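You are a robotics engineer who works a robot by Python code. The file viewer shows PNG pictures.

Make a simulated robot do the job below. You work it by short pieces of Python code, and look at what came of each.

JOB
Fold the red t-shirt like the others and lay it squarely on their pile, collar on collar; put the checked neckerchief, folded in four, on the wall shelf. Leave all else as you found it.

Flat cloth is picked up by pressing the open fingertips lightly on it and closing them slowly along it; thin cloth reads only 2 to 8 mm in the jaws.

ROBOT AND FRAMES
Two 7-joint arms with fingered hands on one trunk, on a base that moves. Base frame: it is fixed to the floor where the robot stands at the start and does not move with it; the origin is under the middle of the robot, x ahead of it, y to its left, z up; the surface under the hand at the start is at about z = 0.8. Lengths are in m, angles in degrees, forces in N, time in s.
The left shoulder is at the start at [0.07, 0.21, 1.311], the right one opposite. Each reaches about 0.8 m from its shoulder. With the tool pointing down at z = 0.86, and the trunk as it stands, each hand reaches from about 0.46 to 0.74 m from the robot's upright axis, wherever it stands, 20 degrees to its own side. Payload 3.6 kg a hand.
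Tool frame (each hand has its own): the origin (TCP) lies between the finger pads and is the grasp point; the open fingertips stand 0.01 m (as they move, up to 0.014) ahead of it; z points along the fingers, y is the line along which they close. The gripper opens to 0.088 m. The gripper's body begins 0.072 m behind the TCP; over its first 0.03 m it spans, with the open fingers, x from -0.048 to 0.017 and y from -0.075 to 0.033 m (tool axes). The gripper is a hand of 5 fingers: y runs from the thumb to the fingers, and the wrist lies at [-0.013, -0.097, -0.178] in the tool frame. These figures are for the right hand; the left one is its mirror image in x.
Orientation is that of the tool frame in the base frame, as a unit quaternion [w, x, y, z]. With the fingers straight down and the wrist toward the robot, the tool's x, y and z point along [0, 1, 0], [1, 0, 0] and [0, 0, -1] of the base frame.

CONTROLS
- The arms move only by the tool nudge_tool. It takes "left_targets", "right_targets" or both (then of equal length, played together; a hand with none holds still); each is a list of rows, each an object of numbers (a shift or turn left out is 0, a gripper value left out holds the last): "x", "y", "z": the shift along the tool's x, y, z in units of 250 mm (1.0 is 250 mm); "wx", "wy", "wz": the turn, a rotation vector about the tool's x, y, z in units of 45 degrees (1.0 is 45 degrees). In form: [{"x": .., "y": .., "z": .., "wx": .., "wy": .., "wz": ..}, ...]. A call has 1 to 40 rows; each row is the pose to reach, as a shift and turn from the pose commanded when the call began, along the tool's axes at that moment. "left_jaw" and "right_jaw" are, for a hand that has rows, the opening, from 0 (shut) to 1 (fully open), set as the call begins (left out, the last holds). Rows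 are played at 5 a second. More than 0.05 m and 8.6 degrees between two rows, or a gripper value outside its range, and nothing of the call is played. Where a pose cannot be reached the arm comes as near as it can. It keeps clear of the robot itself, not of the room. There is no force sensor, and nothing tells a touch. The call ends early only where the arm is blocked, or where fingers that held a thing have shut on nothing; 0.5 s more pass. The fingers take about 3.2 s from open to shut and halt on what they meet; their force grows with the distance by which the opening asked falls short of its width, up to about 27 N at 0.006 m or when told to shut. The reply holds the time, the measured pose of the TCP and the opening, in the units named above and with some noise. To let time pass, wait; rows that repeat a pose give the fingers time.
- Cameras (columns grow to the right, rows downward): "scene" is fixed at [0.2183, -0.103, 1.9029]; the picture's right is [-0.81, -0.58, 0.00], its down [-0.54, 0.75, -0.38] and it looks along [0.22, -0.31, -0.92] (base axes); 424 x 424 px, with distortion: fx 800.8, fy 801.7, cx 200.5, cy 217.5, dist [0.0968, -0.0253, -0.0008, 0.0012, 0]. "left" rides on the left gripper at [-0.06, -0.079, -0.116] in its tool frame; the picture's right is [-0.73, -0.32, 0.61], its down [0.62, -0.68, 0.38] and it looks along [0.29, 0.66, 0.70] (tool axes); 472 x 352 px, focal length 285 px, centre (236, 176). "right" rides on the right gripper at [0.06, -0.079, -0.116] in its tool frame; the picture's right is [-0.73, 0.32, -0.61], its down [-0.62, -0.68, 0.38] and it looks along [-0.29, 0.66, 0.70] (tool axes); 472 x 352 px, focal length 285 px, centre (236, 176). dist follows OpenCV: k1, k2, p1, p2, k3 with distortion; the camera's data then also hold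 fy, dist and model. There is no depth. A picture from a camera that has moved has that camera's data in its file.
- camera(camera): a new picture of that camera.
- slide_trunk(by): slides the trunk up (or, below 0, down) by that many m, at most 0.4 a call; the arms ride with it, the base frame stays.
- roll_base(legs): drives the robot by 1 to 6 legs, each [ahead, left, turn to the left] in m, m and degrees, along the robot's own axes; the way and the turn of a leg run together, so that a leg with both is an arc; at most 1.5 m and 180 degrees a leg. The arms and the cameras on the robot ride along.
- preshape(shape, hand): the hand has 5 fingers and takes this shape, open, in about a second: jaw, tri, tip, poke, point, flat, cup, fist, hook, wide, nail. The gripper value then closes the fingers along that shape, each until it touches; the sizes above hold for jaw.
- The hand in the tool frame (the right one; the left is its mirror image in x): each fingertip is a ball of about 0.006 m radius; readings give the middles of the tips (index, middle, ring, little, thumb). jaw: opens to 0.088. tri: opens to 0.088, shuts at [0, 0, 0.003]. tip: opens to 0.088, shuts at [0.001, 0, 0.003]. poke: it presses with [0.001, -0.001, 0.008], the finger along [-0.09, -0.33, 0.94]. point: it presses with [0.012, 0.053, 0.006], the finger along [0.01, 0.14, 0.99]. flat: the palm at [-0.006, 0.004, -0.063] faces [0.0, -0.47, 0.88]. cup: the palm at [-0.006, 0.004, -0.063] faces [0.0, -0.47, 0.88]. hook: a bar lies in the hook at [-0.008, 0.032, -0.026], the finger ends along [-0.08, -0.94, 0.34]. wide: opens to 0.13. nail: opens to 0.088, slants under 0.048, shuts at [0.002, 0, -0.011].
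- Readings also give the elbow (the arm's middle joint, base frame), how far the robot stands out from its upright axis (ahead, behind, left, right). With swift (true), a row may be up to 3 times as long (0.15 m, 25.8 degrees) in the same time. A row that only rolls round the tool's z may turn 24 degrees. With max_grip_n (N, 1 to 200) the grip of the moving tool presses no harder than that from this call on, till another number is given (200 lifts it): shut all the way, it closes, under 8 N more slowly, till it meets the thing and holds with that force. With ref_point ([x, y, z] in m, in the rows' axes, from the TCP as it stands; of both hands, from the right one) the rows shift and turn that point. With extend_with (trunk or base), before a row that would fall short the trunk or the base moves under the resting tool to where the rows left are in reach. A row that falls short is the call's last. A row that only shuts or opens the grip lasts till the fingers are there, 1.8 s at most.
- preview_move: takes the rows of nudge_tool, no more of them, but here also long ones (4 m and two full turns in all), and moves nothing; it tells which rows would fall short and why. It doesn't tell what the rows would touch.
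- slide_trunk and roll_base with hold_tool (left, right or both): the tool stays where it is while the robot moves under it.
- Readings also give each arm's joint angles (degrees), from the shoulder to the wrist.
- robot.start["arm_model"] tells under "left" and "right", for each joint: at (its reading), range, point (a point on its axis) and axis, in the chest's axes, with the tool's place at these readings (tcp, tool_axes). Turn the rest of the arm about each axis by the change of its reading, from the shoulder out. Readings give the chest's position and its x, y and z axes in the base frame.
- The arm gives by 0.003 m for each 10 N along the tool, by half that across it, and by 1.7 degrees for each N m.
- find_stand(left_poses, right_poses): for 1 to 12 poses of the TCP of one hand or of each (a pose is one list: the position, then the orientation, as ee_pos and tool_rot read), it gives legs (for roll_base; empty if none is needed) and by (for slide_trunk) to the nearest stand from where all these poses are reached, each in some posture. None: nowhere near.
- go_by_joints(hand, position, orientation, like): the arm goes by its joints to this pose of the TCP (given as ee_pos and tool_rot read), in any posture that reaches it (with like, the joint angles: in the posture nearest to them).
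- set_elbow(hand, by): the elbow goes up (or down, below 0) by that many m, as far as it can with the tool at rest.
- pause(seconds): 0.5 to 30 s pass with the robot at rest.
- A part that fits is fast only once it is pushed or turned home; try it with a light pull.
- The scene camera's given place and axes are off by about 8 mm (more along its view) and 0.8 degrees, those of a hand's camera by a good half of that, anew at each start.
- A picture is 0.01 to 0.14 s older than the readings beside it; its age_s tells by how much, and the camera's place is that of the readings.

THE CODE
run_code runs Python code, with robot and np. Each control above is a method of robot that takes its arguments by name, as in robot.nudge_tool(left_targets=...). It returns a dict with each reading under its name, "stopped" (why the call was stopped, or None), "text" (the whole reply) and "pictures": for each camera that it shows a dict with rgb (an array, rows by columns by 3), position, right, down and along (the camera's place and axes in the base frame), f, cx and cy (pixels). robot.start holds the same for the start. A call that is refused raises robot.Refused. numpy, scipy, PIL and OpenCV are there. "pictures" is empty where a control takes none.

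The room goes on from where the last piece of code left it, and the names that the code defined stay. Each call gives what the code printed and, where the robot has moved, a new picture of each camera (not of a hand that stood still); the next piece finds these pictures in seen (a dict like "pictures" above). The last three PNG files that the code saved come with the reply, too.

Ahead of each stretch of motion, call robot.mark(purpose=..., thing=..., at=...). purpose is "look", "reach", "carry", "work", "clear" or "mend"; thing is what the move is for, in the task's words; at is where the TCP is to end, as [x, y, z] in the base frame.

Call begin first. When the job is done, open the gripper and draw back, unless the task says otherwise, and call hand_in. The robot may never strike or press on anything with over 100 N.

Request:
begin()

```text
The code runs in /workdir/runs/start0.
t: 0.0
left_ee_pos: [0.4063, -0.0622, 0.8957]
left_tool_rot: [-0.001, 0.707, 0.707, 0.001]
left_grip_width: 0.0876
left_shape: jaw
left_fingertips: [[-0.0049, 0.0486, 0.0021], [0.0087, 0.0499, 0.0031], [0.0227, 0.0502, 0.0004], [0.0362, 0.0479, -0.0158], [0.0007, -0.0498, 0.0011]]
left_joint angles: [2.1, -7.5, -44.3, 101.5, -29.0, -80.4, 41.4]
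left_elbow: [0.102, 0.15, 1.011]
right_ee_pos: [0.371, -0.4308, 0.9195]
right_tool_rot: [-0.001, 0.708, 0.706, -0.001]
right_grip_width: 0.0876
right_shape: jaw
right_fingertips: [[0.0055, 0.0491, 0.0022], [-0.0085, 0.0505, 0.0029], [-0.0237, 0.0501, 0.0], [-0.0364, 0.048, -0.0156], [-0.0006, -0.0497, 0.0009]]
right_joint angles: [-20.6, 97.0, -30.3, 114.3, 5.9, -20.7, 90.6]
right_elbow: [0.102, -0.517, 1.324]
trunk travel left (down, up): [-0.847, 0.093]
robot x, y, heading: [-0.0017, -0.0059, 0.0]
stands out: [0.47, 0.27, 0.27, 0.58]
chest position: [0.0018, -0.0026, 1.311]
chest axes: [[1.0, 0.0, -0.0014], [0.0, 1.0, 0.002], [0.0014, -0.002, 1.0]]
at 0 s; pictures: scene, right, left
```

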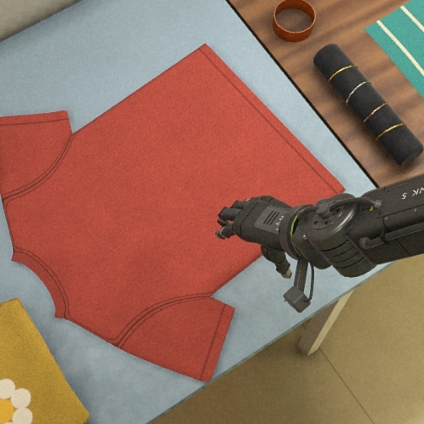

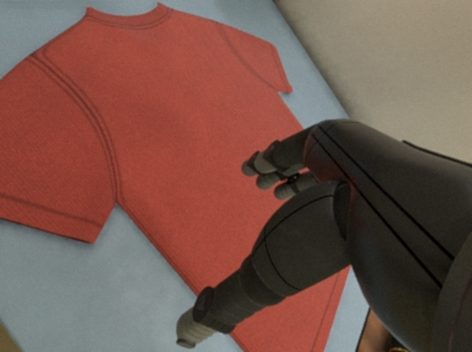

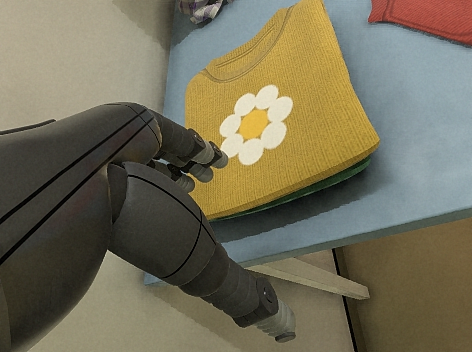

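```python
import json, os
from PIL import Image
s=robot.start
print(s.keys())
for k,v in s['pictures'].items():
    print(k,{a:(b if a!='rgb' else b.shape) for a,b in v.items()})
print(s['arm_model'])
print(s['text'])
for k,v in s['pictures'].items():
    im=Image.fromarray(v['rgb']); im.resize((im.width*2,im.height*2),Image.LANCZOS).save(f'{k}0.png')
print(os.listdir('.'))
```

```text
dict_keys(['stopped', 'text', 't', 'left_ee_pos', 'left_tool_rot', 'left_grip_width', 'left_shape', 'left_fingertips', 'left_joint angles', 'left_elbow', 'right_ee_pos', 'right_tool_rot', 'right_grip_width', 'right_shape', 'right_fingertips', 'right_joint angles', 'right_elbow', 'trunk travel left (down, up)', 'robot x, y, heading', 'stands out', 'chest position', 'chest axes', 'pictures', 'arm_model'])
scene {'position': array([ 0.2183, -0.103 ,  1.9029]), 'right': array([-0.8119, -0.5838,  0.    ]), 'down': array([-0.54  ,  0.7509, -0.3803]), 'along': array([ 0.222 , -0.3087, -0.9249]), 'f': 800.8, 'cx': 200.5, 'cy': 217.5, 'fy': 801.7, 'dist': array([ 0.0968, -0.0253, -0.0008,  0.0012,  0.    ]), 'model': 'radial', 'age_s': 0.119, 'rgb': (424, 424, 3)}
right {'position': array([ 0.2929, -0.3708,  1.0358]), 'right': array([ 0.3247, -0.7255,  0.6068]), 'down': array([-0.6827, -0.6238, -0.3806]), 'along': array([ 0.6546, -0.2907, -0.6978]), 'f': 284.8, 'cx': 236.0, 'cy': 176.0, 'age_s': 0.126, 'rgb': (352, 472, 3)}
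left {'position': array([ 0.3271, -0.1219,  1.012 ]), 'right': array([-0.3222, -0.7257, -0.6079]), 'down': array([-0.6813,  0.6236, -0.3832]), 'along': array([ 0.6572,  0.2907, -0.6954]), 'f': 284.8, 'cx': 236.0, 'cy': 176.0, 'age_s': 0.134, 'rgb': (352, 472, 3)}
{'left': {'at': [2.09, -7.51, -44.34, 101.54, -28.97, -80.42, 41.42], 'range': [[-66.0, 170.0], [-23.0, 147.0], [-147.0, 147.0], [2.0, 144.0], [-164.0, 164.0], [-81.0, 81.0], [-172.0, 172.0]], 'point': [[0.0682, 0.145, 0.0], [0.0682, 0.2129, -0.0002], [0.0717, 0.2007, -0.0913], [0.1004, 0.152, -0.3005], [0.1699, 0.0835, -0.2987], [0.3064, -0.0457, -0.2362], [0.3396, -0.0458, -0.2801]], 'axis': [[0.0, -1.0, 0.002], [0.9993, 0.0001, 0.0378], [-0.0374, 0.1327, 0.9905], [-0.7019, -0.709, 0.0684], [-0.6894, 0.6521, -0.3154], [-0.5273, -0.7504, -0.3986], [-0.6044, 0.0015, 0.7967]], 'slides': [False, False, False, False, False, False, False], 'tcp': [0.4038, -0.0586, -0.4137], 'tool_axes': [[0.0003, 1.0, -0.0017], [1.0, -0.0003, 0.0032], [0.0032, -0.0017, -1.0]]}, 'right': {'at': [-20.56, 97.04, -30.29, 114.27, 5.88, -20.68, 90.57], 'range': [[-66.0, 170.0], [-23.0, 147.0], [-147.0, 147.0], [2.0, 144.0], [-164.0, 164.0], [-81.0, 81.0], [-172.0, 172.0]], 'point': [[0.0682, -0.1397, 0.0005], [0.0682, -0.2077, 0.0007], [0.0722, -0.299, 0.0114], [0.0998, -0.5139, 0.014], [0.1607, -0.5084, -0.062], [0.2717, -0.439, -0.2107], [0.3048, -0.4392, -0.2546]], 'axis': [[0.0, -1.0, 0.002], [-0.9368, 0.0007, 0.3498], [0.0429, -0.9922, 0.1168], [0.7723, 0.1071, 0.6262], [0.5602, 0.3502, -0.7507], [0.7989, 0.0113, 0.6014], [0.6014, -0.0032, -0.7989]], 'slides': [False, False, False, False, False, False, False], 'tcp': [0.3685, -0.4271, -0.3886], 'tool_axes': [[0.001, 1.0, -0.0033], [1.0, -0.001, -0.0005], [-0.0005, -0.0033, -1.0]]}}
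t: 0.0
left_ee_pos: [0.4063, -0.0622, 0.8957]
left_tool_rot: [-0.001, 0.707, 0.707, 0.001]
left_grip_width: 0.0876
left_shape: jaw
left_fingertips: [[-0.0049, 0.0486, 0.0021], [0.0087, 0.0499, 0.0031], [0.0227, 0.0502, 0.0004], [0.0362, 0.0479, -0.0158], [0.0007, -0.0498, 0.0011]]
left_joint angles: [2.1, -7.5, -44.3, 101.5, -29.0, -80.4, 41.4]
left_elbow: [0.102, 0.15, 1.011]
right_ee_pos: [0.371, -0.4308, 0.9195]
right_tool_rot: [-0.001, 0.708, 0.706, -0.001]
right_grip_width: 0.0876
right_shape: jaw
right_fingertips: [[0.0055, 0.0491, 0.0022], [-0.0085, 0.0505, 0.0029], [-0.0237, 0.0501, 0.0], [-0.0364, 0.048, -0.0156], [-0.0006, -0.0497, 0.0009]]
right_joint angles: [-20.6, 97.0, -30.3, 114.3, 5.9, -20.7, 90.6]
right_elbow: [0.102, -0.517, 1.324]
trunk travel left (down, up): [-0.847, 0.093]
robot x, y, heading: [-0.0017, -0.0059, 0.0]
stands out: [0.47, 0.27, 0.27, 0.58]
chest position: [0.0018, -0.0026, 1.311]
chest axes: [[1.0, 0.0, -0.0014], [0.0, 1.0, 0.002], [0.0014, -0.002, 1.0]]
['now.json', '.link', 'left0.png', '.new', '.mark', '.shown', 'right0.png', 'scene0.png', 'printed.txt', 'pics']
at 0 s; pictures: scene0.png, right0.png, left0.png
```

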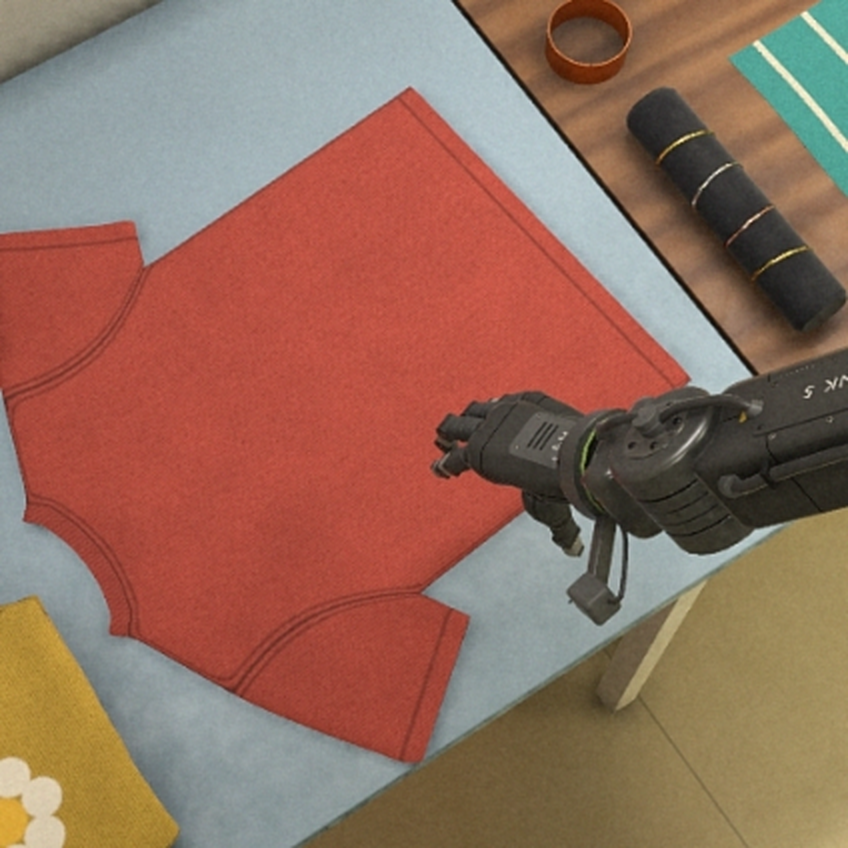

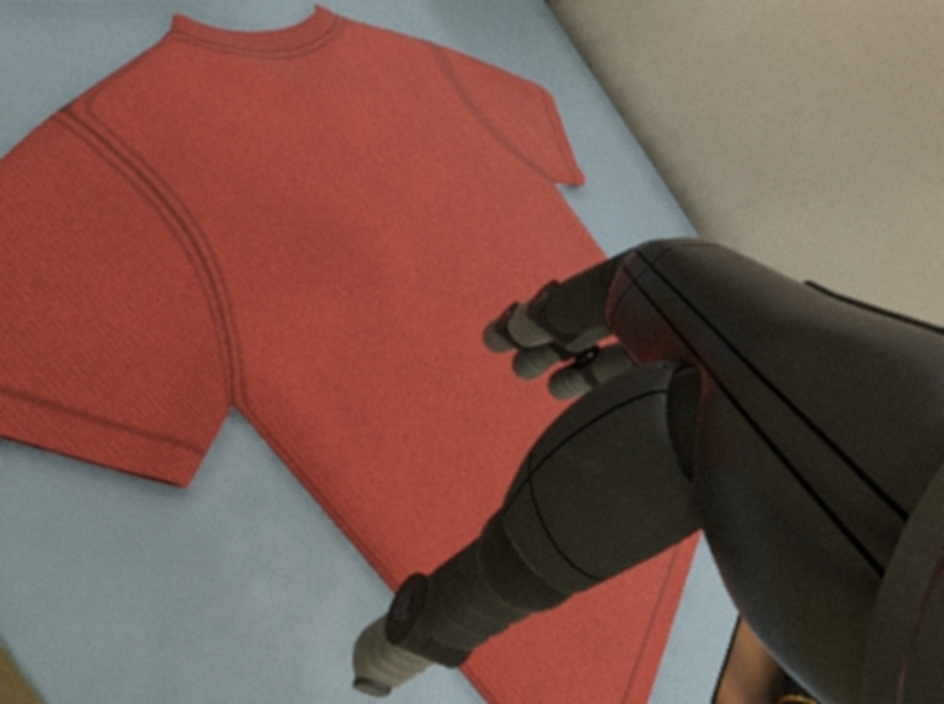

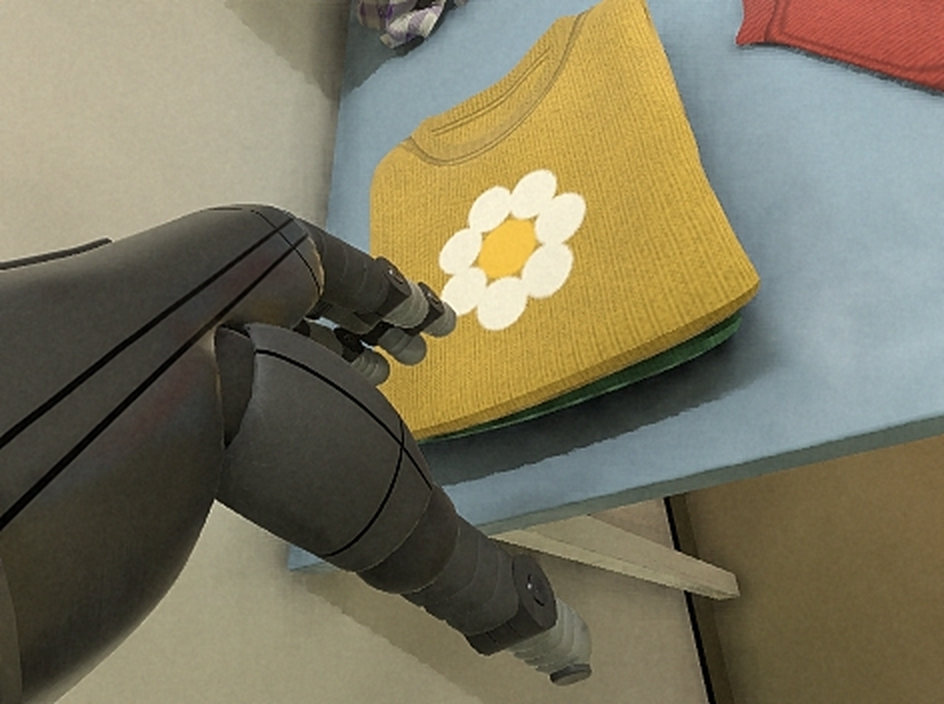

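```python
import cv2
from scipy.spatial.transform import Rotation as Rot
def proj(p,P):
    P=np.asarray(P,float); d=P-p['position']
    x=d@p['right']; y=d@p['down']; z=d@p['along']
    z=np.where(z<1e-3,np.nan,z)
    x=x/z;y=y/z
    if 'dist' in p:
        k1,k2,p1,p2,k3=p['dist']; r2=x*x+y*y
        rad=1+k1*r2+k2*r2**2+k3*r2**3
        rad=np.where(r2>1,np.nan,rad)
        x,y=x*rad+2*p1*x*y+p2*(r2+2*x*x), y*rad+p1*(r2+2*y*y)+2*p2*x*y
    return np.stack([p['cx']+p['f']*x,p['cy']+p.get('fy',p['f'])*y],-1)
def ray(p,u,v):
    if 'dist' in p:
        K=np.array([[p['f'],0,p['cx']],[0,p['fy'],p['cy']],[0,0,1]])
        x,y=cv2.undistortPoints(np.array([[[u,v]]],float),K,np.array(p['dist']))[0,0]
    else:
        x=(u-p['cx'])/p['f'];y=(v-p['cy'])/p['f']
    d=p['along']+x*p['right']+y*p['down']
    return d/np.linalg.norm(d)
def bp(p,u,v,z=0.8):
    d=ray(p,u,v); return p['position']+d*(z-p['position'][2])/d[2]
def tri(obs):
    A=np.zeros((3,3));b=np.zeros(3)
    for p,u,v in obs:
        d=ray(p,u,v);M=np.eye(3)-np.outer(d,d);A+=M;b+=M@p['position']
    X=np.linalg.solve(A,b)
    return X,[float(np.linalg.norm(np.cross(X-p['position'],ray(p,u,v)))) for p,u,v in obs]
def ortho(p,z=0.8,xr=(0.2,1.0),yr=(-0.8,0.5),res=0.001,grid=0.05,name=None):
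    xs=np.arange(xr[1],xr[0],-res); ys=np.arange(yr[1],yr[0],-res)
    X,Y=np.meshgrid(xs,ys,indexing='ij')
    uv=proj(p,np.stack([X,Y,np.full_like(X,z)],-1)); uv=np.nan_to_num(uv,nan=-10).astype(np.float32)
    im=cv2.remap(p['rgb'],uv[...,0],uv[...,1],cv2.INTER_CUBIC)
    im=np.ascontiguousarray(im)
    if grid:
        ov=im.copy()
        for x in np.arange(np.ceil(xr[0]/grid)*grid,xr[1],grid):
            r=int(round((xr[1]-x)/res)); cv2.line(ov,(0,r),(im.shape[1],r),(255,255,255),1)
        for y in np.arange(np.ceil(yr[0]/grid)*grid,yr[1],grid):
            c=int(round((yr[1]-y)/res)); cv2.line(ov,(c,0),(c,im.shape[0]),(255,255,255),1)
        im=cv2.addWeighted(im,0.75,ov,0.25,0)
        for x in np.arange(np.ceil(xr[0]/grid)*grid,xr[1],grid):
            r=int(round((xr[1]-x)/res)); cv2.putText(im,f'{x:.2f}',(2,r-2),0,0.38,(255,255,0),1)
        for y in np.arange(np.ceil(yr[0]/grid)*grid,yr[1],grid):
            c=int(round((yr[1]-y)/res)); cv2.putText(im,f'{y:.2f}',(c+1,10),0,0.35,(255,255,0),1)
    if name: Image.fromarray(im).save(name)
    return im
def big(p,name,k=2,crop=None):
    im=Image.fromarray(p['rgb'])
    if crop: im=im.crop(crop)
    im.resize((int(im.width*k),int(im.height*k)),Image.LANCZOS).save(name)
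P0=robot.start['pictures']
for k in P0: ortho(P0[k],name=f'o_{k}.png')
```

```text
at 0 s; pictures: o_scene.png, o_right.png, o_left.png
```

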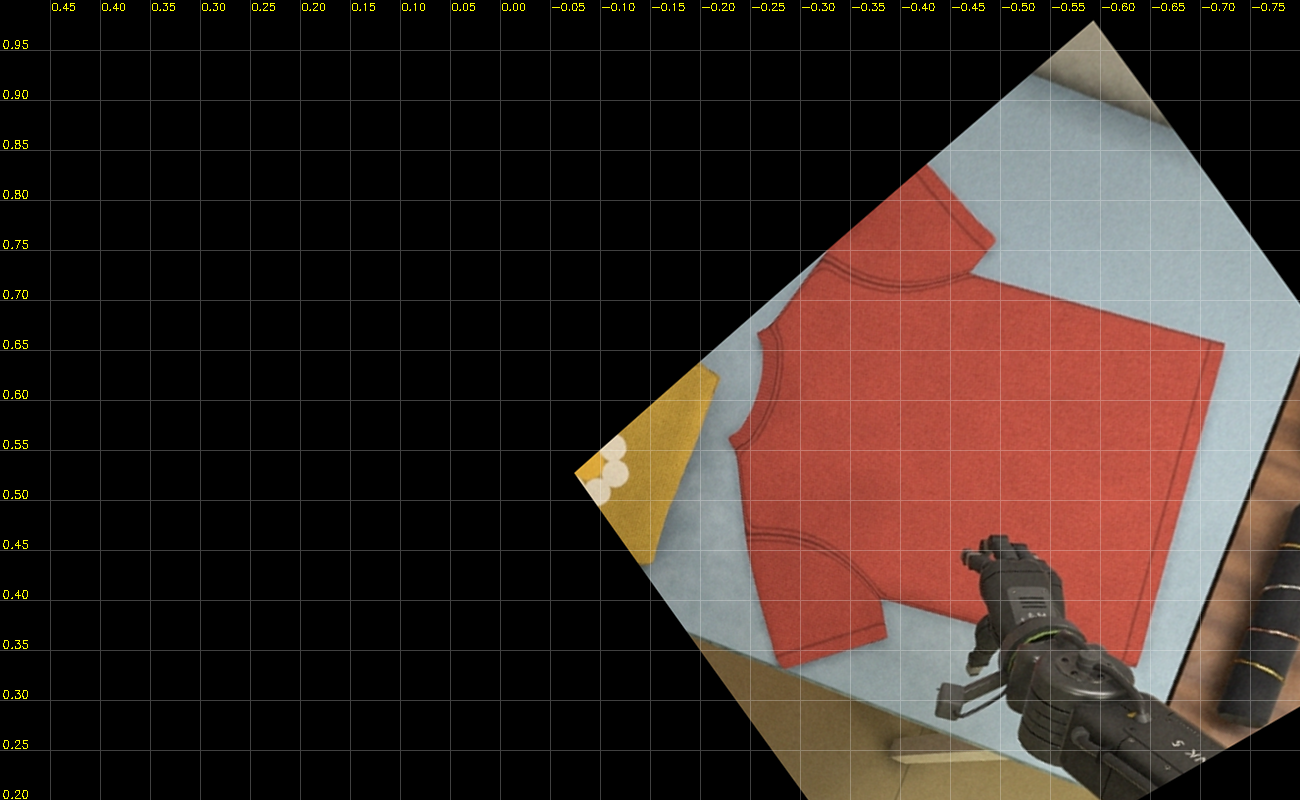

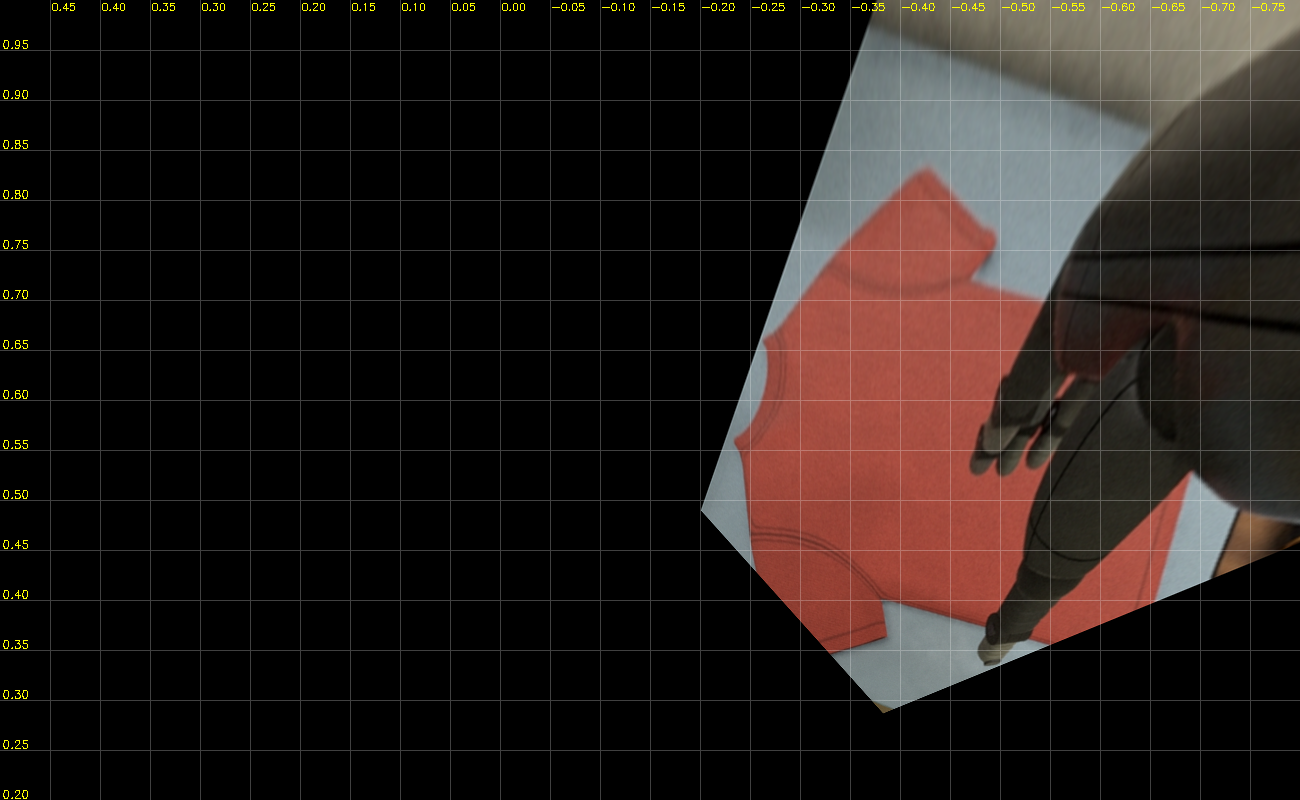

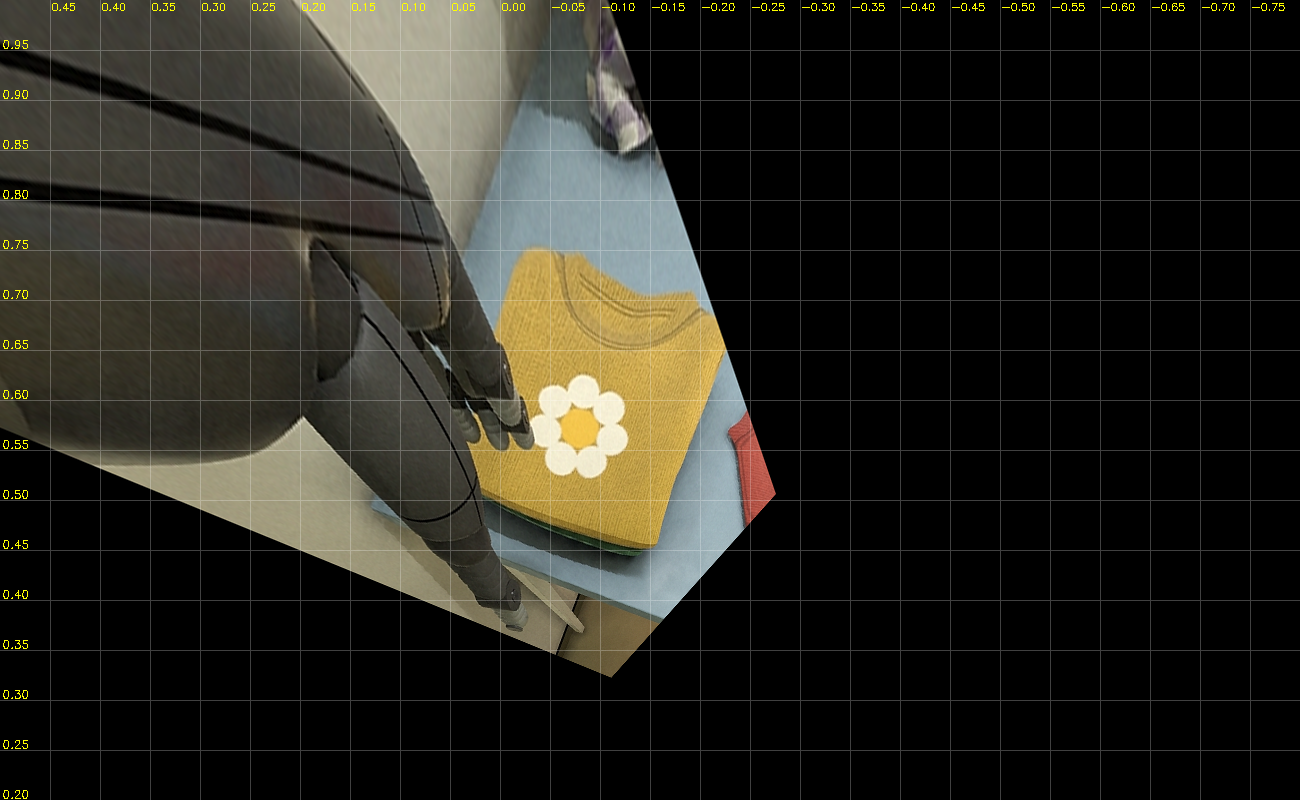

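```python
S,L,R=P0['scene'],P0['left'],P0['right']
for uv in [(333,250),(357,350)]: print('baseboard',bp(L,*uv,z=0.0))
print('armpit near',tri([(S,212,296),(R,117,203)]))
print('sleeve near low',tri([(S,234.5,308),(R,93,243)]))
print('collar near',tri([(S,55.5,317.5),(R,88,7),(L,368.5,21.5)]))
print('collar far',tri([(S,12,259.5),(R,159,2)]))
print('armpit far',tri([(S,72.5,133),(R,278,92)]))
print('pile corner',tri([(S,89,417),(L,380,140)]))
big(S,'a.png',5,(0,240,160,424)); big(L,'b.png',4,(150,0,420,270))
```

```text
baseboard [0.70123127 0.08571387 0.        ]
baseboard [0.41576497 0.18769296 0.        ]
armpit near (array([ 0.39823113, -0.38121683,  0.80598031]), [0.0005649007515976214, 0.0005649007515974647])
sleeve near low (array([ 0.36262684, -0.38591012,  0.80409602]), [0.0006243402221617638, 0.000624340222161703])
collar near (array([ 0.56419762, -0.22919301,  0.79801971]), [0.003391027329518918, 0.0032448143170388634, 0.004641415590426252])
collar far (array([ 0.66975852, -0.25985428,  0.79405381]), [0.0012147333786996176, 0.0012147333786994478])
armpit far (array([ 0.72868403, -0.47261401,  0.79631459]), [0.0012583068468075, 0.0012583068468074025])
pile corner (array([ 0.42553787, -0.14740586,  0.85051247]), [0.0007647484884655709, 0.0007647484884655306])
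at 0 s; pictures: a.png, b.png
```

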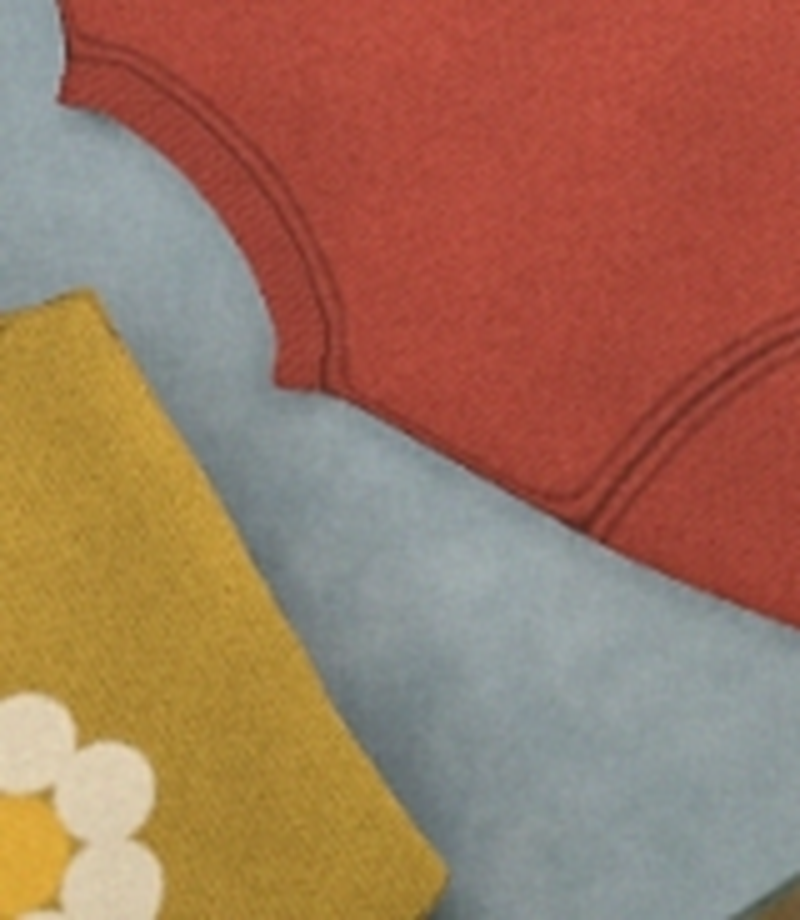

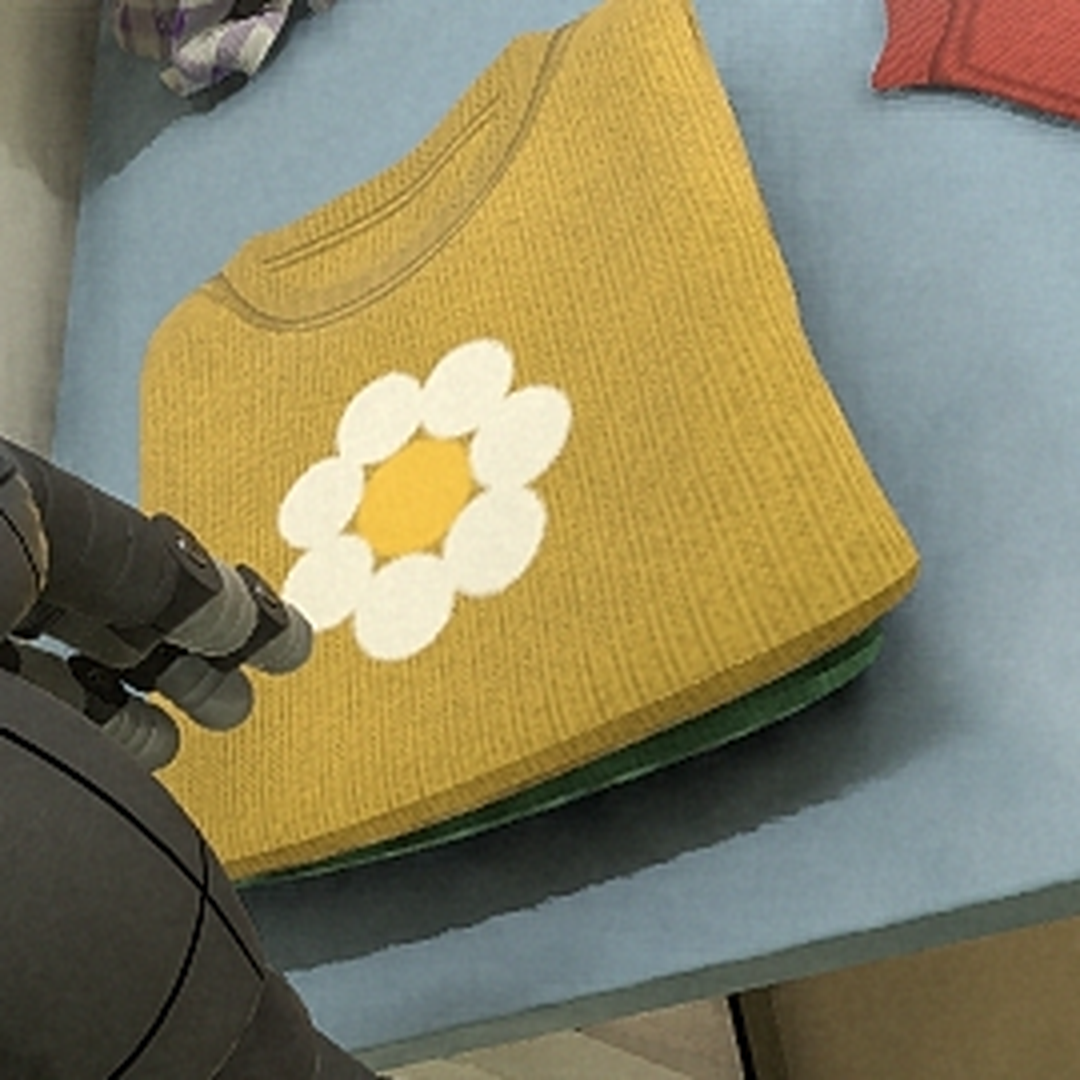

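```python
pts=dict(hemF=(205.5,43.5),hemN=(345,191),pitF=(72.5,133),pitN=(212,296),colF=(12,259.5),colN=(55.5,317.5),slF_lo=(67,110.5),slN_lo=(234.5,308),slN_hi=(207,382),shN=(118,346),shF=(3,199))
W={k:bp(S,*v,z=0.803) for k,v in pts.items()}
hc=(W['hemF']+W['hemN'])/2; cc=(W['colF']+W['colN'])/2
ax=cc-hc; print('len',np.linalg.norm(ax)); ax/=np.linalg.norm(ax); ac=np.array([ax[1],-ax[0],0]); print('heading',np.degrees(np.arctan2(ac[1],ac[0])))
for k,v in W.items(): print(k,v.round(3),'across %.3f along %.3f'%((v-hc)@ac,(v-hc)@ax))
for uv in [(160,175)]: pass
for a,b in [((147,424),(380,268)),]:
    print('front edge',bp(S,*a),bp(S,*b))
print('back edge',bp(S,0,41),bp(S,84,0)); print('right edge',bp(S,227,0),bp(S,378,187))
ortho(L,z=0.848,xr=(0.35,0.75),yr=(-0.3,0.1),res=0.0005,name='a.png')
ortho(S,z=0.848,xr=(0.35,0.75),yr=(-0.3,0.1),res=0.0005,name='b.png')

def q2R(q): return Rot.from_quat([q[1],q[2],q[3],q[0]])
def R2q(r): q=r.as_quat(); return [float(q[3]),float(q[0]),float(q[1]),float(q[2])]
RD=Rot.from_matrix(np.array([[0,1,0],[1,0,0],[0,0,-1]]).T)
def ori(yaw,pitch=0,roll=0):
    # yaw: heading of the thumb->fingers line; pitch>0: fingers point ahead; roll>0: fingers point to the left
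    return Rot.from_euler('z',yaw,degrees=True)*Rot.from_euler('x',roll,degrees=True)*Rot.from_euler('y',-pitch,degrees=True)*RD
cmd={}
def sync(r,hands=('left','right')):
    for h in hands: cmd[h]=(np.array(r[h+'_ee_pos'],float),q2R(r[h+'_tool_rot']))
sync(robot.start)
last=robot.start
def rows(h,poses):
    p0,R0=cmd[h]; out=[]
    for p,Rr in poses:
        d=R0.inv().apply(np.asarray(p,float)-p0)/0.25; w=(R0.inv()*Rr).as_rotvec(degrees=True)/45
        out.append(dict(x=float(d[0]),y=float(d[1]),z=float(d[2]),wx=float(w[0]),wy=float(w[1]),wz=float(w[2])))
    return out
from scipy.interpolate import PchipInterpolator
def path(h,wps,n=None,v=0.035,w=6.5,ease=True,start=None):
    # smooth path through waypoints [(pos,Rot)...] from the commanded pose
    st=start or cmd[h]
    al=[st]+[(np.asarray(p,float),r) for p,r in wps]
    R0=al[0][1]
    X=np.array([np.r_[p,(R0.inv()*r).as_rotvec(degrees=True)] for p,r in al])
    seg=np.array([max(np.linalg.norm(al[i+1][0]-al[i][0])/v,np.degrees((al[i][1].inv()*al[i+1][1]).magnitude())/w,1e-3) for i in range(len(al)-1)])
    s=np.r_[0,np.cumsum(seg)]
    f=PchipInterpolator(s,X) if len(al)>2 else (lambda t: X[0]+np.outer(t/s[-1],X[1]-X[0]))
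    if n is None: n=max(1,int(np.ceil(s[-1]*(1.2 if ease else 1))))
    t=np.arange(1,n+1)/n
    if ease: t=t-0.6*np.sin(2*np.pi*t)/(2*np.pi)*0.5
    Y=f(t*s[-1])
    return [(y[:3],R0*Rot.from_rotvec(y[3:],degrees=True)) for y in Y]
def both(wl,wr,**k):
    n=max(len(path('left',wl,**k)),len(path('right',wr,**k)))
    return path('left',wl,n=n,**k),path('right',wr,n=n,**k)
def show(r):
    print('t',r['t'],'stopped',r['stopped'])
    for h in('left','right'):
        p=np.array(r[h+'_ee_pos']); e=(p-cmd[h][0])*1000
        print(h,p,'err mm',e.round(1),'ang %.1f'%np.degrees((cmd[h][1].inv()*q2R(r[h+'_tool_rot'])).magnitude()),'grip',r[h+'_grip_width'],'J',r[h+'_joint angles'],'elb',r[h+'_elbow'])
def move(left=None,right=None,quiet=False,**k):
    global last
    a={}
    if left: a['left_targets']=rows('left',left)
    if right: a['right_targets']=rows('right',right)
    r=robot.nudge_tool(**a,**k); last=r
    if left: cmd['left']=(np.asarray(left[-1][0],float),left[-1][1])
    if right: cmd['right']=(np.asarray(right[-1][0],float),right[-1][1])
    if r['stopped']: print('STOPPED',r['text'])
    if not quiet: show(r)
    return r
def prev(left=None,right=None):
    a={}
    if left: a['left_targets']=rows('left',left)
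    if right: a['right_targets']=rows('right',right)
    r=robot.preview_move(**a); return r['text']
print(ori(0).as_matrix().round(2), ori(0,30).as_matrix().round(2), ori(0,0,30).as_matrix().round(2))
```

```text
len 0.4505273433269307
heading -15.419589833738705
hemF [ 0.654 -0.722  0.803] across 0.167 along -0.001
hemN [ 0.331 -0.631  0.803] across -0.167 along 0.001
pitF [ 0.726 -0.469  0.803] across 0.169 along 0.262
pitN [ 0.398 -0.381  0.803] across -0.169 along 0.260
colF [ 0.665 -0.258  0.803] across 0.055 along 0.450
colN [ 0.559 -0.228  0.803] across -0.055 along 0.451
slF_lo [ 0.757 -0.495  0.803] across 0.207 along 0.246
slN_lo [ 0.362 -0.386  0.803] across -0.203 along 0.246
slN_hi [ 0.334 -0.278  0.803] across -0.259 along 0.342
shN [ 0.463 -0.247  0.803] across -0.143 along 0.407
shF [ 0.739 -0.322  0.803] across 0.143 along 0.407
front edge [ 0.36685895 -0.18671593  0.8       ] [ 0.22669052 -0.55838061  0.8       ]
back edge [ 0.92694396 -0.53198242  0.8       ] [ 0.86762724 -0.67454815  0.8       ]
right edge [ 0.67525283 -0.81364835  0.8       ] [ 0.29516967 -0.66716657  0.8       ]
[[ 0.  1.  0.]
 [ 1.  0.  0.]
 [ 0.  0. -1.]] [[ 0.    0.87  0.5 ]
 [ 1.    0.    0.  ]
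 [ 0.    0.5  -0.87]] [[ 0.    1.    0.  ]
 [ 0.87  0.    0.5 ]
 [ 0.5   0.   -0.87]]
at 0 s; pictures: a.png, b.png
```

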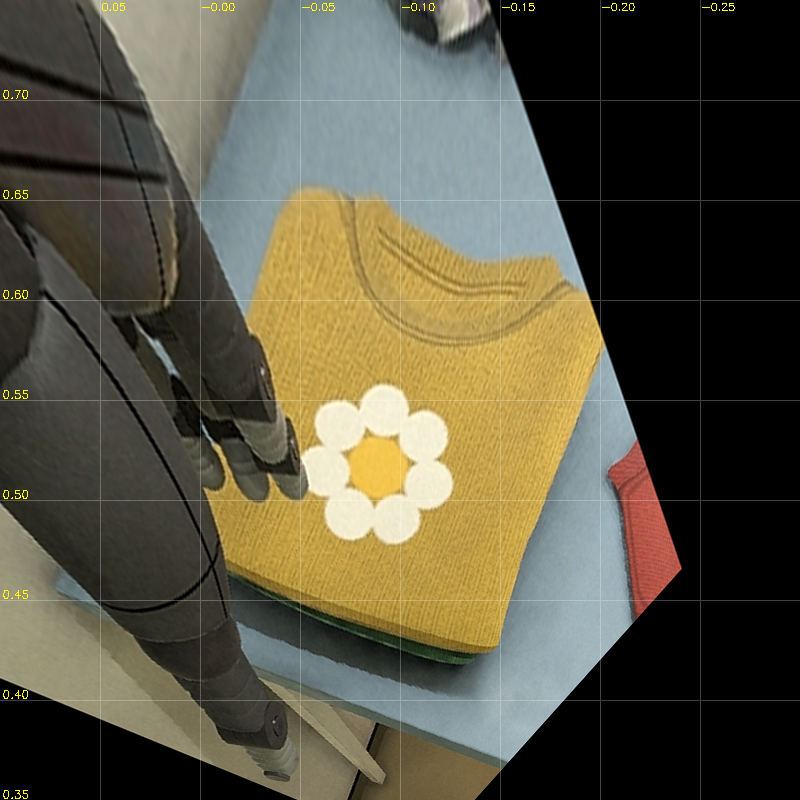

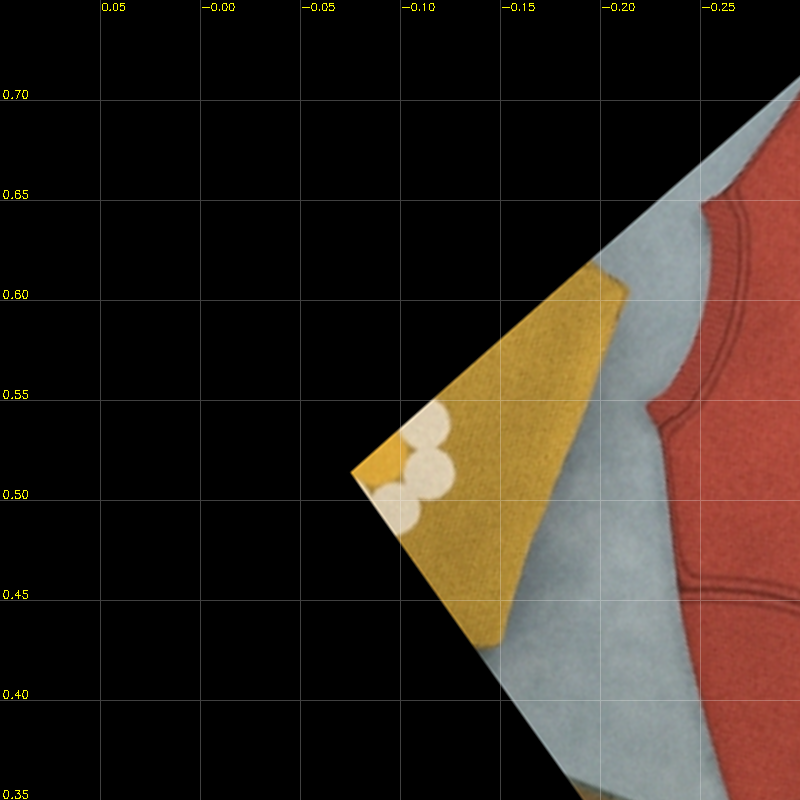

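```python
HEAD=-15.4
def SH(a,l,z): p=hc+a*ac+l*ax; return np.array([p[0],p[1],z])
def toSH(p): d=np.asarray(p)-hc; return np.array([d@ac,d@ax,p[2]])
def leg_to(x,y,hd):
    x0,y0,h0=last['robot x, y, heading']
    d=Rot.from_euler('z',-h0,degrees=True).apply([x-x0,y-y0,0])[:2]; th=np.radians(hd-h0)
    if abs(th)>1e-4:
        V=np.array([[np.sin(th),-(1-np.cos(th))],[1-np.cos(th),np.sin(th)]])/th; d=np.linalg.solve(V,d)
    return [float(d[0]),float(d[1]),float(hd-h0)]
def roll(x,y,hd,**k):
    global last
    r=robot.roll_base(legs=[leg_to(x,y,hd)],**k); last=r
    hold=k.get('hold_tool'); sync(r,[h for h in('left','right') if hold not in (h,'both')])
    print('base',r['robot x, y, heading'],'stands',r['stands out'],'chest',r['chest position']); show(r)
    if r['stopped']: print(r['text'])
    return r
st=SH(-0.66,0.19,0)
robot.mark(purpose='reach',thing='red t-shirt',at=SH(-0.15,0.03,0.93).tolist())
r=move(right=path('right',[([0.47,-0.28,0.93],ori(0))]),right_jaw=0.55)
r=roll(st[0],st[1],HEAD)
```

```text
t 2.6 stopped None
left [ 0.4067 -0.0623  0.8961] err mm [ 0.4 -0.1  0.4] ang 0.0 grip 0.0876 J [2.2, -7.6, -44.4, 101.5, -29.0, -80.6, 41.4] elb [0.102, 0.149, 1.011]
right [ 0.4682 -0.2795  0.9305] err mm [-1.8  0.5  0.5] ang 0.3 grip 0.0492 J [8.8, 53.7, -29.3, 115.1, 26.1, -62.3, 43.1] elb [0.125, -0.449, 1.124]
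base [-0.0889, -0.3177, -15.7] stands [0.53, 0.27, 0.27, 0.53] chest [-0.0903, -0.3176, 1.311]
t 5.5 stopped None
left [ 0.2829 -0.484   0.8957] err mm [0. 0. 0.] ang 0.0 grip 0.0876 J [2.1, -7.6, -44.4, 101.4, -29.1, -80.5, 41.4] elb [0.047, -0.198, 1.011]
right [ 0.2846 -0.7099  0.9305] err mm [0. 0. 0.] ang 0.0 grip 0.0492 J [8.6, 53.6, -29.3, 115.2, 25.6, -62.2, 43.2] elb [-0.092, -0.78, 1.124]
at 5 s; pictures: scene, right, left
```

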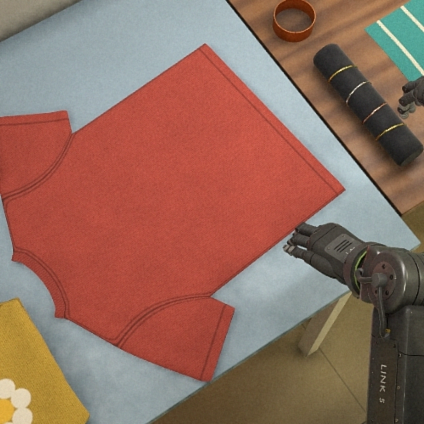

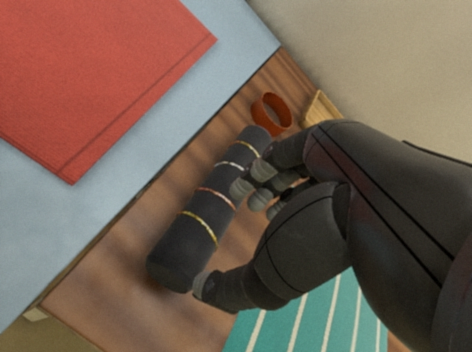

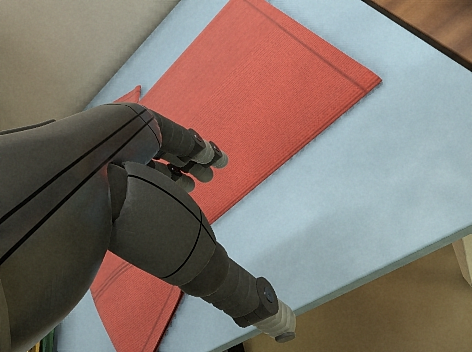

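```python
P1=dict(seen)
def camat(h,p,Rr):
    # camera of hand h for a tool pose, from the start's data
    c=P0[h]; p0=np.array(robot.start[h+'_ee_pos']); R0=q2R(robot.start[h+'_tool_rot']); T=Rr*R0.inv()
    return dict(position=np.asarray(p)+T.apply(c['position']-p0),right=T.apply(c['right']),down=T.apply(c['down']),along=T.apply(c['along']),f=c['f'],cx=c['cx'],cy=c['cy'])
tg=np.array([[0.9,-0.12,0.8],[0.97,-0.05,0.8],[0.97,-0.05,1.15],[0.9,-0.3,1.15],[0.9,-0.3,1.3],[0.8,-0.55,1.15],[0.75,-0.3,0.8]])
for yaw,pit,z in[(0,25,1.05),(10,30,1.08),(5,30,1.1),(15,30,1.08)]:
    c=camat('left',[0.38,-0.32,z],ori(yaw,pit)); print(yaw,pit,z,proj(c,tg).round().tolist())
print(prev(left=path('left',[([0.38,-0.32,1.08],ori(8,30))])))
```

```text
0 25 1.05 [[239.0, 204.0], [221.0, 205.0], [123.0, 122.0], [187.0, 49.0], [127.0, -15.0], [294.0, -74.0], [308.0, 192.0]]
10 30 1.08 [[285.0, 201.0], [266.0, 199.0], [179.0, 113.0], [245.0, 45.0], [191.0, -18.0], [369.0, -84.0], [357.0, 198.0]]
5 30 1.1 [[276.0, 218.0], [257.0, 217.0], [170.0, 133.0], [235.0, 69.0], [183.0, 10.0], [350.0, -45.0], [349.0, 214.0]]
15 30 1.08 [[298.0, 188.0], [280.0, 186.0], [194.0, 98.0], [261.0, 28.0], [207.0, -39.0], [400.0, -117.0], [373.0, 189.0]]
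left hand would fall short: row 3, 4, 5, 6, 7, 8, 9, 10 (row 3: the arm would meet the robot's body; short by 0.027 m and 4.0 degrees; another posture of the arm reaches the last pose; with extend_with the robot looks for a place from which the rows are in reach)
left fingertips at the last pose, as now bent (base frame): [[0.423, -0.317, 1.104], [0.423, -0.303, 1.103], [0.419, -0.289, 1.106], [0.408, -0.278, 1.119], [0.337, -0.324, 1.055]]
at 5 s; pictures: scene
```

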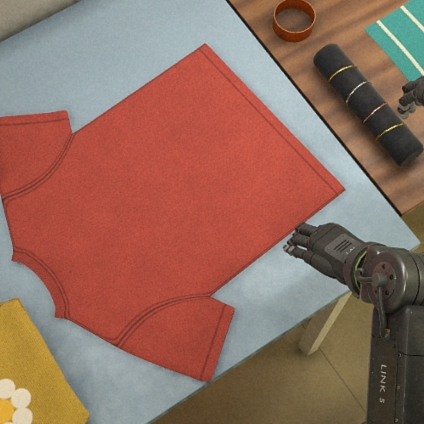

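```python
from scipy.optimize import least_squares
AM=robot.start['arm_model']
def fk(h,q):
    m=AM[h]; Rr=np.eye(3); t=np.zeros(3); pts=[]
    for i in range(7):
        a=np.array(m['axis'][i]); a=a/np.linalg.norm(a); p=np.array(m['point'][i]); pts.append(Rr@p+t)
        Ri=cv2.Rodrigues(a*np.radians(q[i]-m['at'][i]))[0]
        t=t+Rr@(p-Ri@p); Rr=Rr@Ri
    return Rr@np.array(m['tcp'])+t, Rr@np.array(m['tool_axes']).T, np.array(pts)
def chest(base=None,z=None):
    if base is None: return np.array(last['chest position']),np.array(last['chest axes']).T
    return np.array([base[0],base[1],z]),Rot.from_euler('z',base[2],degrees=True).as_matrix()
def ik(h,p,Rr,q0,ch=None,j2=None,wreg=0.0003):
    c,A=ch or chest(); pl=A.T@(np.asarray(p)-c); Rl=A.T@Rr.as_matrix()
    lo,hi=np.array(AM[h]['range']).T; q0=np.clip(np.array(q0,float),lo+.1,hi-.1)
    def f(q):
        a,b,_=fk(h,q); e=np.r_[(a-pl)*10,Rot.from_matrix(Rl.T@b).as_rotvec()*2,(q-q0)*wreg*0.1]
        return e if j2 is None else np.r_[e,(q[1]-j2)*0.002]
    s=least_squares(f,q0,bounds=(lo,hi)); a,b,pts=fk(h,s.x)
    return s.x.round(1),round(float(np.linalg.norm(a-pl)),4),pts
print(fk('right',last['right_joint angles'])[0], chest()[1].T@(np.array(last['right_ee_pos'])-chest()[0]))
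for nm,p,o in[('look',[0.38,-0.32,1.08],ori(8,30)),('look2',[0.44,-0.30,1.08],ori(0,30)),('grasp',SH(-0.22,0.3,0.81),ori(HEAD)),('mid',SH(-0.08,0.3,0.93),ori(HEAD)),('end',SH(0.055,0.3,0.82),ori(HEAD))]:
    for j2 in(10,30,50):
        q,e,pts=ik('left',p,o,[5,j2,-30,110,-20,-60,40],j2=j2); print(nm,j2,q,e,'elb',pts[3].round(2))
```

```text
[ 0.46547649 -0.27606648 -0.37794732] [ 0.46700524 -0.27815458 -0.37914087]
look 10 [ -1.4  -4.3 -31.3 132.6 -52.2 -81.   34.6] 0.0002 elb [ 0.09  0.17 -0.31]
look 30 [ -1.4  -4.1 -31.4 132.6 -52.1 -81.   34.8] 0.0004 elb [ 0.09  0.18 -0.31]
look 50 [ -1.4  -3.8 -31.5 132.6 -52.  -81.   35.1] 0.0006 elb [ 0.09  0.18 -0.31]
look2 10 [  8.2  10.  -24.9 129.3 -29.6 -79.6  36.1] 0.0 elb [ 0.14  0.25 -0.3 ]
look2 30 [  9.5  13.  -26.8 129.4 -28.6 -81.   39.1] 0.0003 elb [ 0.14  0.27 -0.29]
look2 50 [  9.6  13.7 -27.2 129.4 -28.4 -81.   39.8] 0.0006 elb [ 0.14  0.27 -0.29]
grasp 10 [ -2.8  10.  -26.5  99.2 -11.2 -59.8  32.5] 0.0 elb [ 0.08  0.25 -0.31]
grasp 30 [ 16.1  30.  -57.7  99.1  -3.4 -63.4  64.1] 0.0 elb [ 0.16  0.34 -0.26]
grasp 50 [ 39.9  35.9 -89.8  99.2   3.4 -63.4  88.5] 0.0001 elb [ 0.24  0.37 -0.2 ]
mid 10 [ 26.   10.  -28.4  88.7   3.4 -74.4  29. ] 0.0 elb [ 0.23  0.25 -0.26]
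mid 30 [ 50.2  29.9 -70.4  88.7  24.3 -66.6  61.6] 0.0 elb [ 0.29  0.34 -0.17]
mid 50 [ 63.6  31.9 -89.8  88.8  30.9 -60.9  73.7] 0.0001 elb [ 0.32  0.35 -0.12]
end 10 [ 58.3  -2.6 -81.5  11.3  48.1 -23.1  36.1] 0.0294 elb [ 0.33  0.17 -0.16]
end 30 [ 58.8  -2.4 -87.2  11.6  52.7 -22.8  37.3] 0.0294 elb [ 0.33  0.17 -0.16]
end 50 [ 59.   -2.2 -88.4  11.9  53.5 -22.7  37.7] 0.0294 elb [ 0.33  0.17 -0.16]
at 5 s; pictures: none, as the robot has not moved
```

```python
print(last['right_fingertips'],last['left_fingertips'])
b=last['robot x, y, heading']
for zc in(1.24,1.2,1.16):
    ch=chest(b,zc)
    for h,ps,q0 in[('left',[SH(-0.223,0.333,0.81),SH(-0.15,0.333,0.90),SH(-0.08,0.333,0.92),SH(0.045,0.333,0.83)],[5,15,-35,110,-20,-60,40]),('right',[SH(-0.14,0.022,0.81),SH(-0.085,0.022,0.86),SH(-0.03,0.022,0.83)],[5,35,-35,110,20,-60,40])]:
        for p in ps:
            q,e,pts=ik(h,p,ori(HEAD),q0,ch); print(zc,h,q,e,'elb',pts[3].round(2))
R1,L1,S1=P1['right'],P1['left'],P1['scene']
print(tri([(R1,74,185),(L1,382.5,81)]), tri([(R1,74,185),(S1,345,191)]), tri([(S1,345,191),(L1,382.5,81)]))
print(prev(left=path('left',[(SH(-0.223,0.333,0.94),ori(HEAD))]),right=None))
```

```text
[[0.0056, 0.0287, 0.004], [-0.0085, 0.03, 0.0033], [-0.0231, 0.0309, 0.0004], [-0.0358, 0.0317, -0.01], [0.0004, -0.0312, 0.0029]] [[-0.0049, 0.0486, 0.0021], [0.0087, 0.0499, 0.0031], [0.0227, 0.0502, 0.0004], [0.0362, 0.0479, -0.0158], [0.0007, -0.0498, 0.0011]]
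1.24 left [ -0.2  22.2 -28.9 114.7  -1.9 -72.5  36.5] 0.0 elb [ 0.09  0.32 -0.29]
1.24 left [ 32.2  36.5 -49.4 112.4  18.9 -81.   53.5] 0.0 elb [ 0.22  0.38 -0.21]
1.24 left [ 35.2  24.7 -38.2  97.6  18.1 -81.   38.5] 0.0 elb [ 0.25  0.32 -0.22]
1.24 left [ 50.    1.6 -23.2  36.6   8.4 -48.5  16.9] 0.0 elb [ 0.32  0.21 -0.18]
1.24 right [ 17.6  28.6 -36.5  98.6  10.7 -66.   39.7] 0.0 elb [ 0.17 -0.34 -0.26]
1.24 right [ 28.7  26.1 -36.2  92.6  16.7 -70.4  35.4] 0.0 elb [ 0.22 -0.33 -0.24]
1.24 right [ 36.2  19.7 -37.8  72.   17.6 -60.1  30.5] 0.0 elb [ 0.26 -0.29 -0.22]
1.2 left [ 1.600e+00  2.210e+01 -2.740e+01  1.209e+02  1.000e-01 -8.010e+01
  3.480e+01] 0.0 elb [ 0.1   0.32 -0.29]
1.2 left [ 49.8  44.  -65.5 116.1  29.2 -81.   65.1] 0.0 elb [ 0.26  0.41 -0.15]
1.2 left [ 49.4  34.2 -53.9 100.7  30.1 -81.   50.6] 0.0 elb [ 0.28  0.37 -0.16]
1.2 left [ 49.    3.5 -23.2  47.2   9.1 -57.5  17.4] 0.0 elb [ 0.32  0.22 -0.18]
1.2 right [ 19.7  30.2 -35.4 104.5  13.5 -72.6  39.6] 0.0 elb [ 0.18 -0.35 -0.25]
1.2 right [ 31.3  27.2 -35.2  97.2  19.1 -76.6  35.4] 0.0 elb [ 0.23 -0.33 -0.23]
1.2 right [ 37.8  21.3 -36.9  78.   19.3 -66.6  30.6] 0.0 elb [ 0.27 -0.3  -0.22]
1.16 left [ -5.6 -23.    1.  126.2 -16.5 -81.  -14. ] 0.0008 elb [ 0.07  0.09 -0.28]
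1.16 left [ 64.2  47.  -75.8 118.8  37.7 -81.   70.9] 0.0 elb [ 0.28  0.42 -0.09]
1.16 left [ 61.6  38.5 -64.1 102.8  39.  -81.   56.8] 0.0 elb [ 0.3   0.38 -0.11]
1.16 left [ 49.8   4.5 -22.6  54.1   9.7 -64.7  17.3] 0.0 elb [ 0.32  0.23 -0.18]
1.16 right [ 22.5  31.3 -34.4 109.5  16.5 -79.1  39.5] 0.0 elb [ 0.19 -0.35 -0.24]
1.16 right [ 37.2  31.1 -39.  100.9  24.4 -81.   39.2] 0.0 elb [ 0.25 -0.35 -0.2 ]
1.16 right [ 40.1  22.4 -36.   82.7  21.2 -72.7  30.6] 0.0 elb [ 0.27 -0.31 -0.21]
(array([ 0.33657386, -0.63522888,  0.79881622]), [0.002482432133700508, 0.0024824321337005603]) (array([ 0.33330408, -0.63535986,  0.79727887]), [0.0016335690724115885, 0.00163356907241153]) (array([ 0.33056828, -0.62775849,  0.8112179 ]), [0.0002489186167008872, 0.0002489186167006726])
every row is in reach
left fingertips at the last pose, as now bent (base frame): [[0.412, -0.313, 0.939], [0.416, -0.299, 0.938], [0.42, -0.286, 0.941], [0.421, -0.273, 0.957], [0.317, -0.281, 0.94]]
at 5 s; pictures: scene
```

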